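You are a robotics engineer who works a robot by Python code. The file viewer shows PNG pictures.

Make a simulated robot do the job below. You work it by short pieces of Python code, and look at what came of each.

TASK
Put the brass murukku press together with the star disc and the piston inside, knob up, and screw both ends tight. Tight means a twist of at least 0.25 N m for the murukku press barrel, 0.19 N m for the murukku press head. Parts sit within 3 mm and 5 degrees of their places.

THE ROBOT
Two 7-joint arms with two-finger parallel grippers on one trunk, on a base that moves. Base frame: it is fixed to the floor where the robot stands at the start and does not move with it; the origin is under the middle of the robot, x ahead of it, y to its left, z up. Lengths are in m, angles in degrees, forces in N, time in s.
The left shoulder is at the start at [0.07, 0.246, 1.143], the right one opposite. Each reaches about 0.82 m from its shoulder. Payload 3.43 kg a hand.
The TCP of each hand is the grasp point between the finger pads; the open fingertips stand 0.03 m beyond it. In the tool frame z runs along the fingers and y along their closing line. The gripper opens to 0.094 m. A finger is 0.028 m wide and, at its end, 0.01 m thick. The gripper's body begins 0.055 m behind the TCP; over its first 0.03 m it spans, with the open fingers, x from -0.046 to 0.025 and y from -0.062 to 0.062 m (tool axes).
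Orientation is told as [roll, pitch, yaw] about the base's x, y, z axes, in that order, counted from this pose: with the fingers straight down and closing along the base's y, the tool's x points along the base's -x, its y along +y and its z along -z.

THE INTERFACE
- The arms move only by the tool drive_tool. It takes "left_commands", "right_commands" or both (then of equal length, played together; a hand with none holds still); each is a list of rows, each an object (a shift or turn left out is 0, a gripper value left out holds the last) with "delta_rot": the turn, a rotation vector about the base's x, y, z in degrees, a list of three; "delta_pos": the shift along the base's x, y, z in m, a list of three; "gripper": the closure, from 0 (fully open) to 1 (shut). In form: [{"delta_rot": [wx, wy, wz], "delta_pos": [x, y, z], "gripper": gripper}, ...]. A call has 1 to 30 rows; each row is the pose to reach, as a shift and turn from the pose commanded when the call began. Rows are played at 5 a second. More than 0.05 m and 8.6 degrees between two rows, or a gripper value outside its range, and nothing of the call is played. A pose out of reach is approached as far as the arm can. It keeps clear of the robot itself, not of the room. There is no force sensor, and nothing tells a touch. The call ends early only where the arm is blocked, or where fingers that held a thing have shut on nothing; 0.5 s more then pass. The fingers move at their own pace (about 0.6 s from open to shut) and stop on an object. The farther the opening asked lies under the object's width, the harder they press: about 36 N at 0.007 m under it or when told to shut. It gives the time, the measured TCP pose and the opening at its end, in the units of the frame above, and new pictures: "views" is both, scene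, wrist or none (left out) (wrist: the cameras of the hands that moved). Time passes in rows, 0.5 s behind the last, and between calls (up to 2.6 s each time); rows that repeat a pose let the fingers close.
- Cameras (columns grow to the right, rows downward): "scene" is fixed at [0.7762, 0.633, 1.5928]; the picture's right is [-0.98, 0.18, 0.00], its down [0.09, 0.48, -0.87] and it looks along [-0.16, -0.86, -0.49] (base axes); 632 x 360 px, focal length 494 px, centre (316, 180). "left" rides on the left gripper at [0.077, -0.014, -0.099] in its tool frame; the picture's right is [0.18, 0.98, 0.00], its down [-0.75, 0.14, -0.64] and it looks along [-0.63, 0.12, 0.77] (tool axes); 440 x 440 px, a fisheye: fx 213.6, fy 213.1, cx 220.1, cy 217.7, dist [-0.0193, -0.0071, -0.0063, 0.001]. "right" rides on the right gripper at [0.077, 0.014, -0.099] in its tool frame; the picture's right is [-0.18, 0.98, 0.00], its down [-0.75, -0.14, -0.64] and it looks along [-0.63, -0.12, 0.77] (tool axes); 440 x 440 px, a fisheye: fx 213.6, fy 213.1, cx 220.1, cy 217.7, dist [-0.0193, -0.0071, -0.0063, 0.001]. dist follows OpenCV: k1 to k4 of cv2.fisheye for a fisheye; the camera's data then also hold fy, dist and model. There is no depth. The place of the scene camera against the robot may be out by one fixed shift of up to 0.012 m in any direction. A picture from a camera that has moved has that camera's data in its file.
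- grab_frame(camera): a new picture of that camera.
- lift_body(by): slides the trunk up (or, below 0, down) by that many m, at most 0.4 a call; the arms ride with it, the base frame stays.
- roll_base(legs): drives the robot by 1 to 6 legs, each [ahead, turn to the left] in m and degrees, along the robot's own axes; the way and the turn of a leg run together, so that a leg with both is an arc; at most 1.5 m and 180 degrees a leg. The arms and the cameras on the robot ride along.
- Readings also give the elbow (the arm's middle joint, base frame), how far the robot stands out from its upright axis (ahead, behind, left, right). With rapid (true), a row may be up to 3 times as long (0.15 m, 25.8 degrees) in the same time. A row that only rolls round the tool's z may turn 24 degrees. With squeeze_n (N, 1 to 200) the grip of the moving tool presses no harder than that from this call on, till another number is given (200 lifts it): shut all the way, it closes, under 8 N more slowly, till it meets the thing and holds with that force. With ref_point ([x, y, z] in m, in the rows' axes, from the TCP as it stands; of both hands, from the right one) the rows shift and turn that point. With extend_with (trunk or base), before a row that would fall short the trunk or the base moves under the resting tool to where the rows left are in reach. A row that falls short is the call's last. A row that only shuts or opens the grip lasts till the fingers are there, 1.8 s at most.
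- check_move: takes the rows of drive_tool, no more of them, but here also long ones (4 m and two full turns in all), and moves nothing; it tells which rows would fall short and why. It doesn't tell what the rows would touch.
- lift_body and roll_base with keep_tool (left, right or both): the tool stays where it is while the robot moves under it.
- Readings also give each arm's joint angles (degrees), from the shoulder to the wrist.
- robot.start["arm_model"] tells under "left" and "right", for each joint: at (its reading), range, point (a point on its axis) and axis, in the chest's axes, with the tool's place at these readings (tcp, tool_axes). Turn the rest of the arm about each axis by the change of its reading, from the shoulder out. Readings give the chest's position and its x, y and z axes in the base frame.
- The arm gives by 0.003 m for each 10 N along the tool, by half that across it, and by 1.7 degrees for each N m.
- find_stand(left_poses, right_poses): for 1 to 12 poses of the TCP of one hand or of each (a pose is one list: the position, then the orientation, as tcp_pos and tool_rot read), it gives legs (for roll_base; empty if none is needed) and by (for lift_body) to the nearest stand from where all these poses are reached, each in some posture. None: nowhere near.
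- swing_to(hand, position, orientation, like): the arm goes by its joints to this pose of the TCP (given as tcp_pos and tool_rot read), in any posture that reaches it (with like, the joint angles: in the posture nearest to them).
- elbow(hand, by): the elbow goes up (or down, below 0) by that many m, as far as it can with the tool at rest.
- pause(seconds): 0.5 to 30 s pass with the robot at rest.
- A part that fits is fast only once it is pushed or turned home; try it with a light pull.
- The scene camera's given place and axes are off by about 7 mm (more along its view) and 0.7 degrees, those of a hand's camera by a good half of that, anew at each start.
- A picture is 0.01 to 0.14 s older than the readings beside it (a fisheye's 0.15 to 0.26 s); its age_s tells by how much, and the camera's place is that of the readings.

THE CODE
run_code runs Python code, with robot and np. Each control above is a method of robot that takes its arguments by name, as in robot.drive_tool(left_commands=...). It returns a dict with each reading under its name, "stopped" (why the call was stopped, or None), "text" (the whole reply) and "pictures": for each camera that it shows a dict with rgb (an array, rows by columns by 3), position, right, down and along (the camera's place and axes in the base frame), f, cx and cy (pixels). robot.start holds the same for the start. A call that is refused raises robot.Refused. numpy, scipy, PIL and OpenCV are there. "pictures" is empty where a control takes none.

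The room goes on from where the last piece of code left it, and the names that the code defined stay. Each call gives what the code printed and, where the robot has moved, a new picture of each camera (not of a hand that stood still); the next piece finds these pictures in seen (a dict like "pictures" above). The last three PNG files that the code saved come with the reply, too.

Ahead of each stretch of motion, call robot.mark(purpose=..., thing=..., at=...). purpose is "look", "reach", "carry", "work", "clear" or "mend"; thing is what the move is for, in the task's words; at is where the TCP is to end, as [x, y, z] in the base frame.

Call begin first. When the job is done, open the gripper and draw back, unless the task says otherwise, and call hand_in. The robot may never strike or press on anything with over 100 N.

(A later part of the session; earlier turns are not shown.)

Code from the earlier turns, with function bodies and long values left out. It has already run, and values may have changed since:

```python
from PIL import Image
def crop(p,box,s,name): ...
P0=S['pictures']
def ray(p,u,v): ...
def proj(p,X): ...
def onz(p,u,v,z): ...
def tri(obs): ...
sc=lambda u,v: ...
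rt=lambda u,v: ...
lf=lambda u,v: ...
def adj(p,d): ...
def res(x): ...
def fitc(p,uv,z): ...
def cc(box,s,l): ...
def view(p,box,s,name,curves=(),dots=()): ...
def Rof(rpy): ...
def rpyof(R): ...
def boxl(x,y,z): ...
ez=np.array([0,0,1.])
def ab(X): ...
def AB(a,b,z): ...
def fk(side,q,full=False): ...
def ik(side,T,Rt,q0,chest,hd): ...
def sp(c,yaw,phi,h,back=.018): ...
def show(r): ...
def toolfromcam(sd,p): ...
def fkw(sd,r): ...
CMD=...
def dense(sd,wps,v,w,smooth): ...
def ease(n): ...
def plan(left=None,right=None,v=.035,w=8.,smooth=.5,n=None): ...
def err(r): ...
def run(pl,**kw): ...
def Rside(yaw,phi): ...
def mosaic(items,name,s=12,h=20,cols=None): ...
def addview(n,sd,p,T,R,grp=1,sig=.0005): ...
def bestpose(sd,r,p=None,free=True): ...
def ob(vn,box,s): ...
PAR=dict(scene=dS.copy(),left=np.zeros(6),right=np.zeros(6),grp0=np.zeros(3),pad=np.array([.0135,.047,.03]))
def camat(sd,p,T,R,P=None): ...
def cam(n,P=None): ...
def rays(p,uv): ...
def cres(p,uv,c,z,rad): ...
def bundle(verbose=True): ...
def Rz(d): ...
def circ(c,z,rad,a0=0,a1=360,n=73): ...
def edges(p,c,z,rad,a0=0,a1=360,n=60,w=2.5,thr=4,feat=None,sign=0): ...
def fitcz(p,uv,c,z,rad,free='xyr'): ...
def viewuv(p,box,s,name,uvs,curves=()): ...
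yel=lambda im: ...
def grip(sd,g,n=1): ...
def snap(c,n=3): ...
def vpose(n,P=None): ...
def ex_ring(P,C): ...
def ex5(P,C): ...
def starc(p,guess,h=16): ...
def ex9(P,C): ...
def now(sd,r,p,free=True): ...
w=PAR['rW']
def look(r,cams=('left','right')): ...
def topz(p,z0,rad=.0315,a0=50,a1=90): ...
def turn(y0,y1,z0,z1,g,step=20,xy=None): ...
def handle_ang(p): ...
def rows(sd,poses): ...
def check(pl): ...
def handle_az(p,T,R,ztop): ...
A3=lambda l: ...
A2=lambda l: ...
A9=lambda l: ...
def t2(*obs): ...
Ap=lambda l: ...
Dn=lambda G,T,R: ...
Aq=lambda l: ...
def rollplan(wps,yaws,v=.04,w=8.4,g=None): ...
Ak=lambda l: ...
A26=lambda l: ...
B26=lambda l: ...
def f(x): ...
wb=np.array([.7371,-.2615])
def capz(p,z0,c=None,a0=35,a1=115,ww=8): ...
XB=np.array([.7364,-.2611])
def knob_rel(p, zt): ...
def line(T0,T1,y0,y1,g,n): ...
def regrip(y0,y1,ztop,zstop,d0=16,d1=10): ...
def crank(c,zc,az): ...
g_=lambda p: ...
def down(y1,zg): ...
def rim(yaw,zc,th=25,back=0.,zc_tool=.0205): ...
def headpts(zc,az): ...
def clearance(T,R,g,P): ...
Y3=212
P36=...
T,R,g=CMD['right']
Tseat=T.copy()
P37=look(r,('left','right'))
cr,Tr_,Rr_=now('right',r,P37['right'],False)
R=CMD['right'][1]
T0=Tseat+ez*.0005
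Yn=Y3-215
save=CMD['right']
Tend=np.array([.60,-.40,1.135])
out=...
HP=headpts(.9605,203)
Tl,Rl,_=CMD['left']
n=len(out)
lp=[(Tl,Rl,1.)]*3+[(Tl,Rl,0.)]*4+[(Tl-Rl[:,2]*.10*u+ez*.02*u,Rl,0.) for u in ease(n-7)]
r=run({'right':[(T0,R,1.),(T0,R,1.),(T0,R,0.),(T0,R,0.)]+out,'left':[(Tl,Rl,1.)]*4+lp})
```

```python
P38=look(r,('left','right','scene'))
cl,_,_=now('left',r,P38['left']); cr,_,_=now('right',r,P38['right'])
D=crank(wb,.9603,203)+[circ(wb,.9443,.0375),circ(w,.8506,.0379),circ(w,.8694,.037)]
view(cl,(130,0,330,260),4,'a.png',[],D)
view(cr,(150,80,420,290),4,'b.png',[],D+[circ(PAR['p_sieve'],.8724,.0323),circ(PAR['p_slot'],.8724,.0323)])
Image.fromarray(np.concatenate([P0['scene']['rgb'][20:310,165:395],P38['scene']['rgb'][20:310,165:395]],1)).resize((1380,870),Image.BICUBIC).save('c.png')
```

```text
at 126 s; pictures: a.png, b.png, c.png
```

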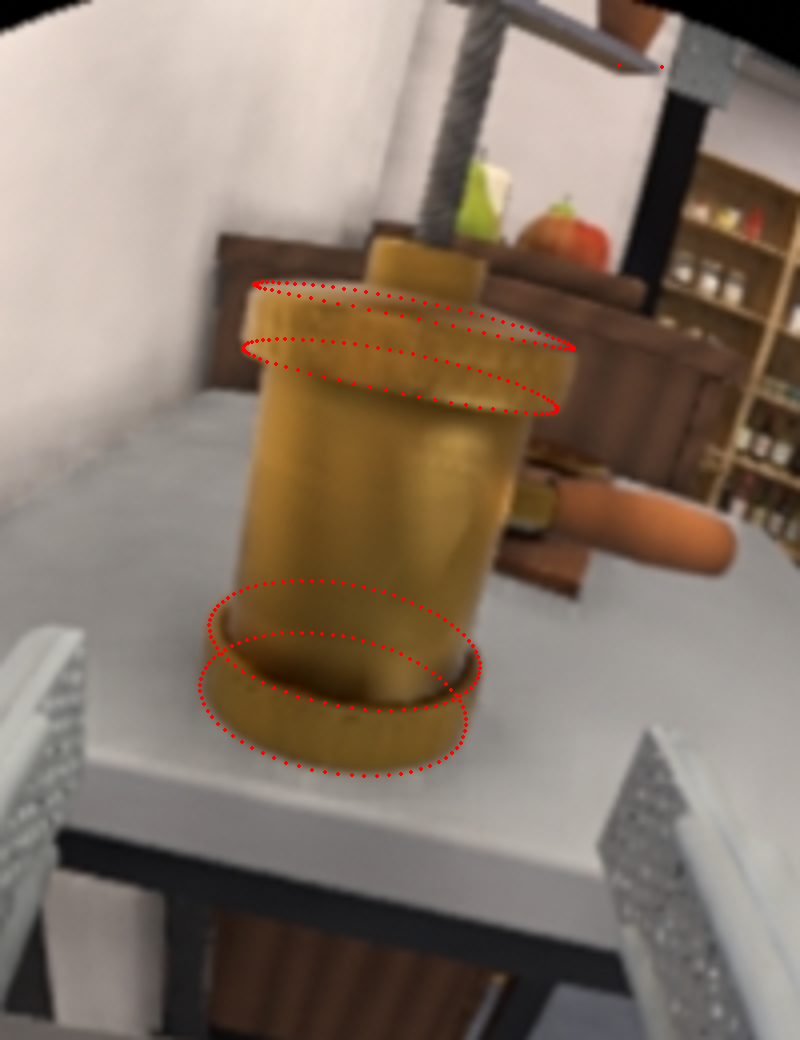

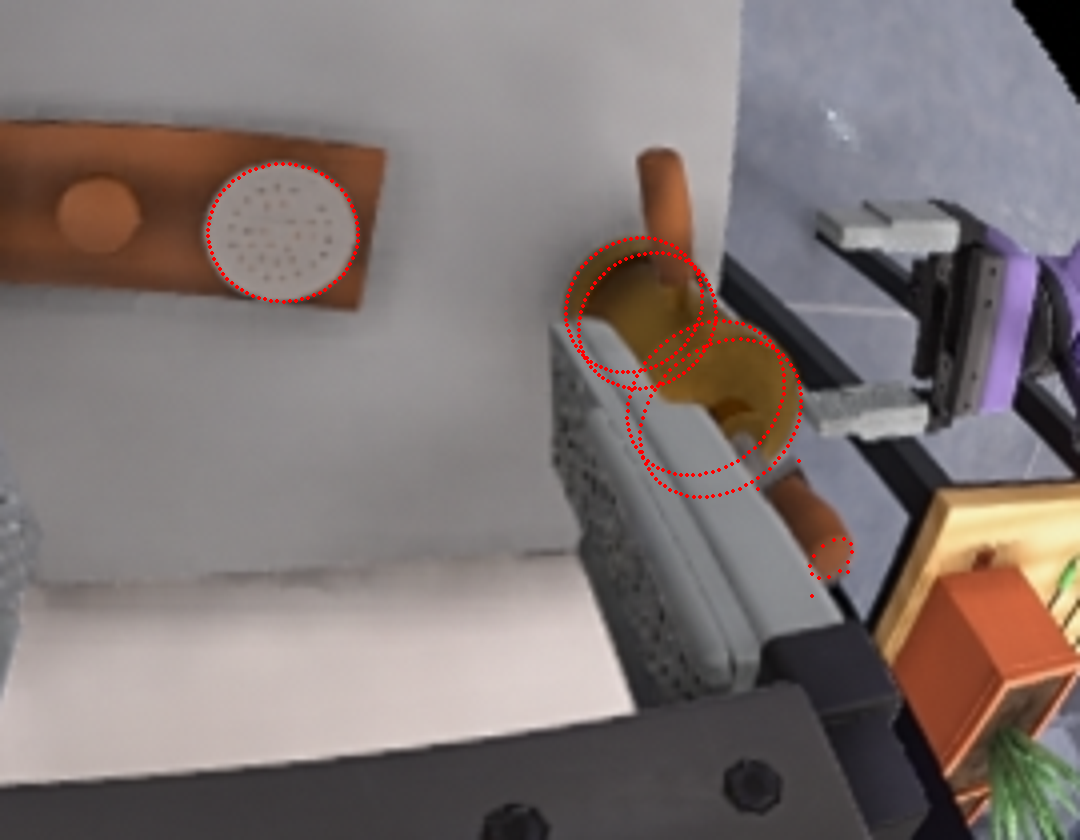

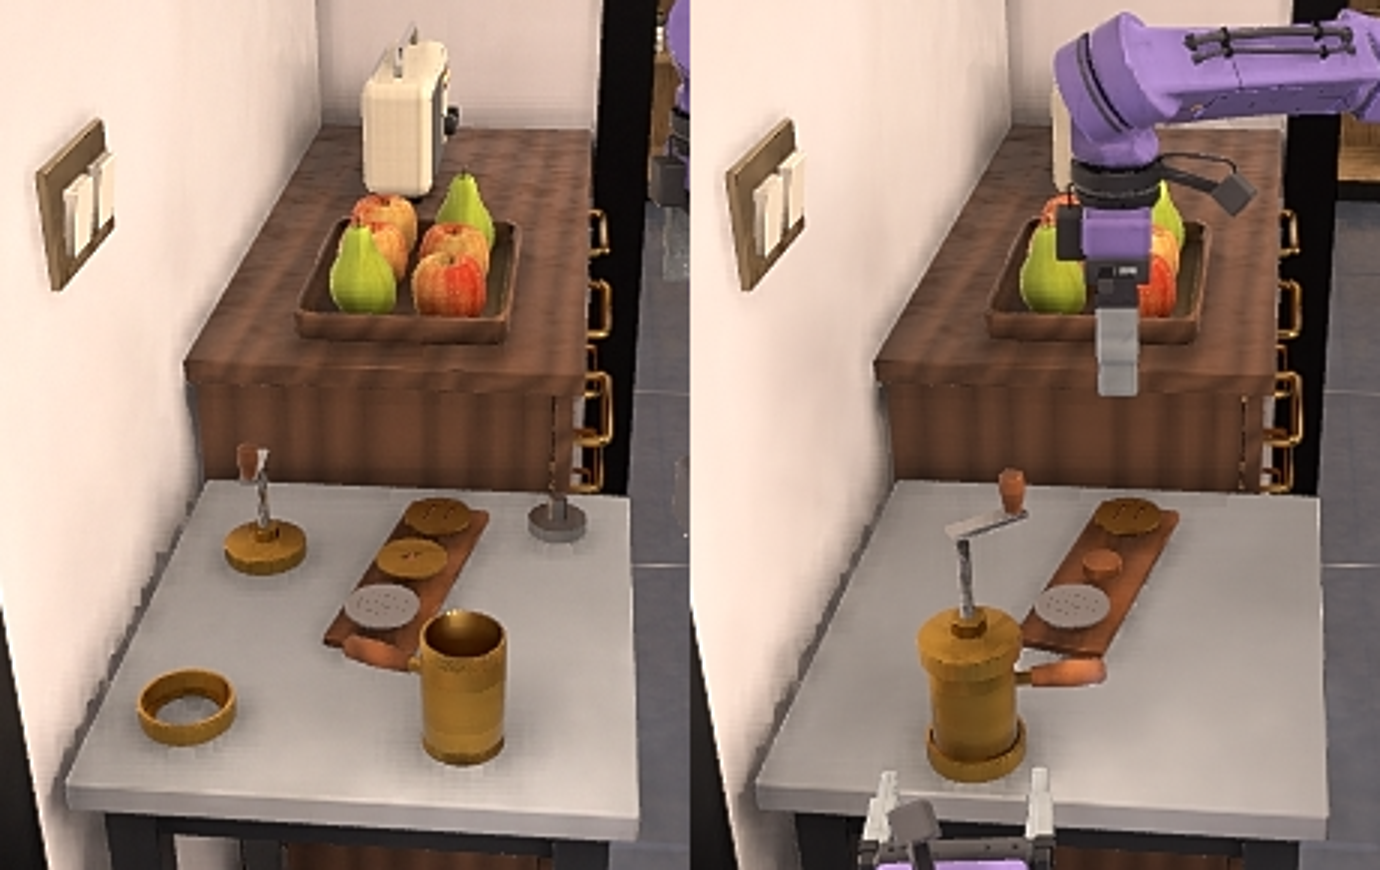

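Request:
hand_in()

```text
Handed in.
```

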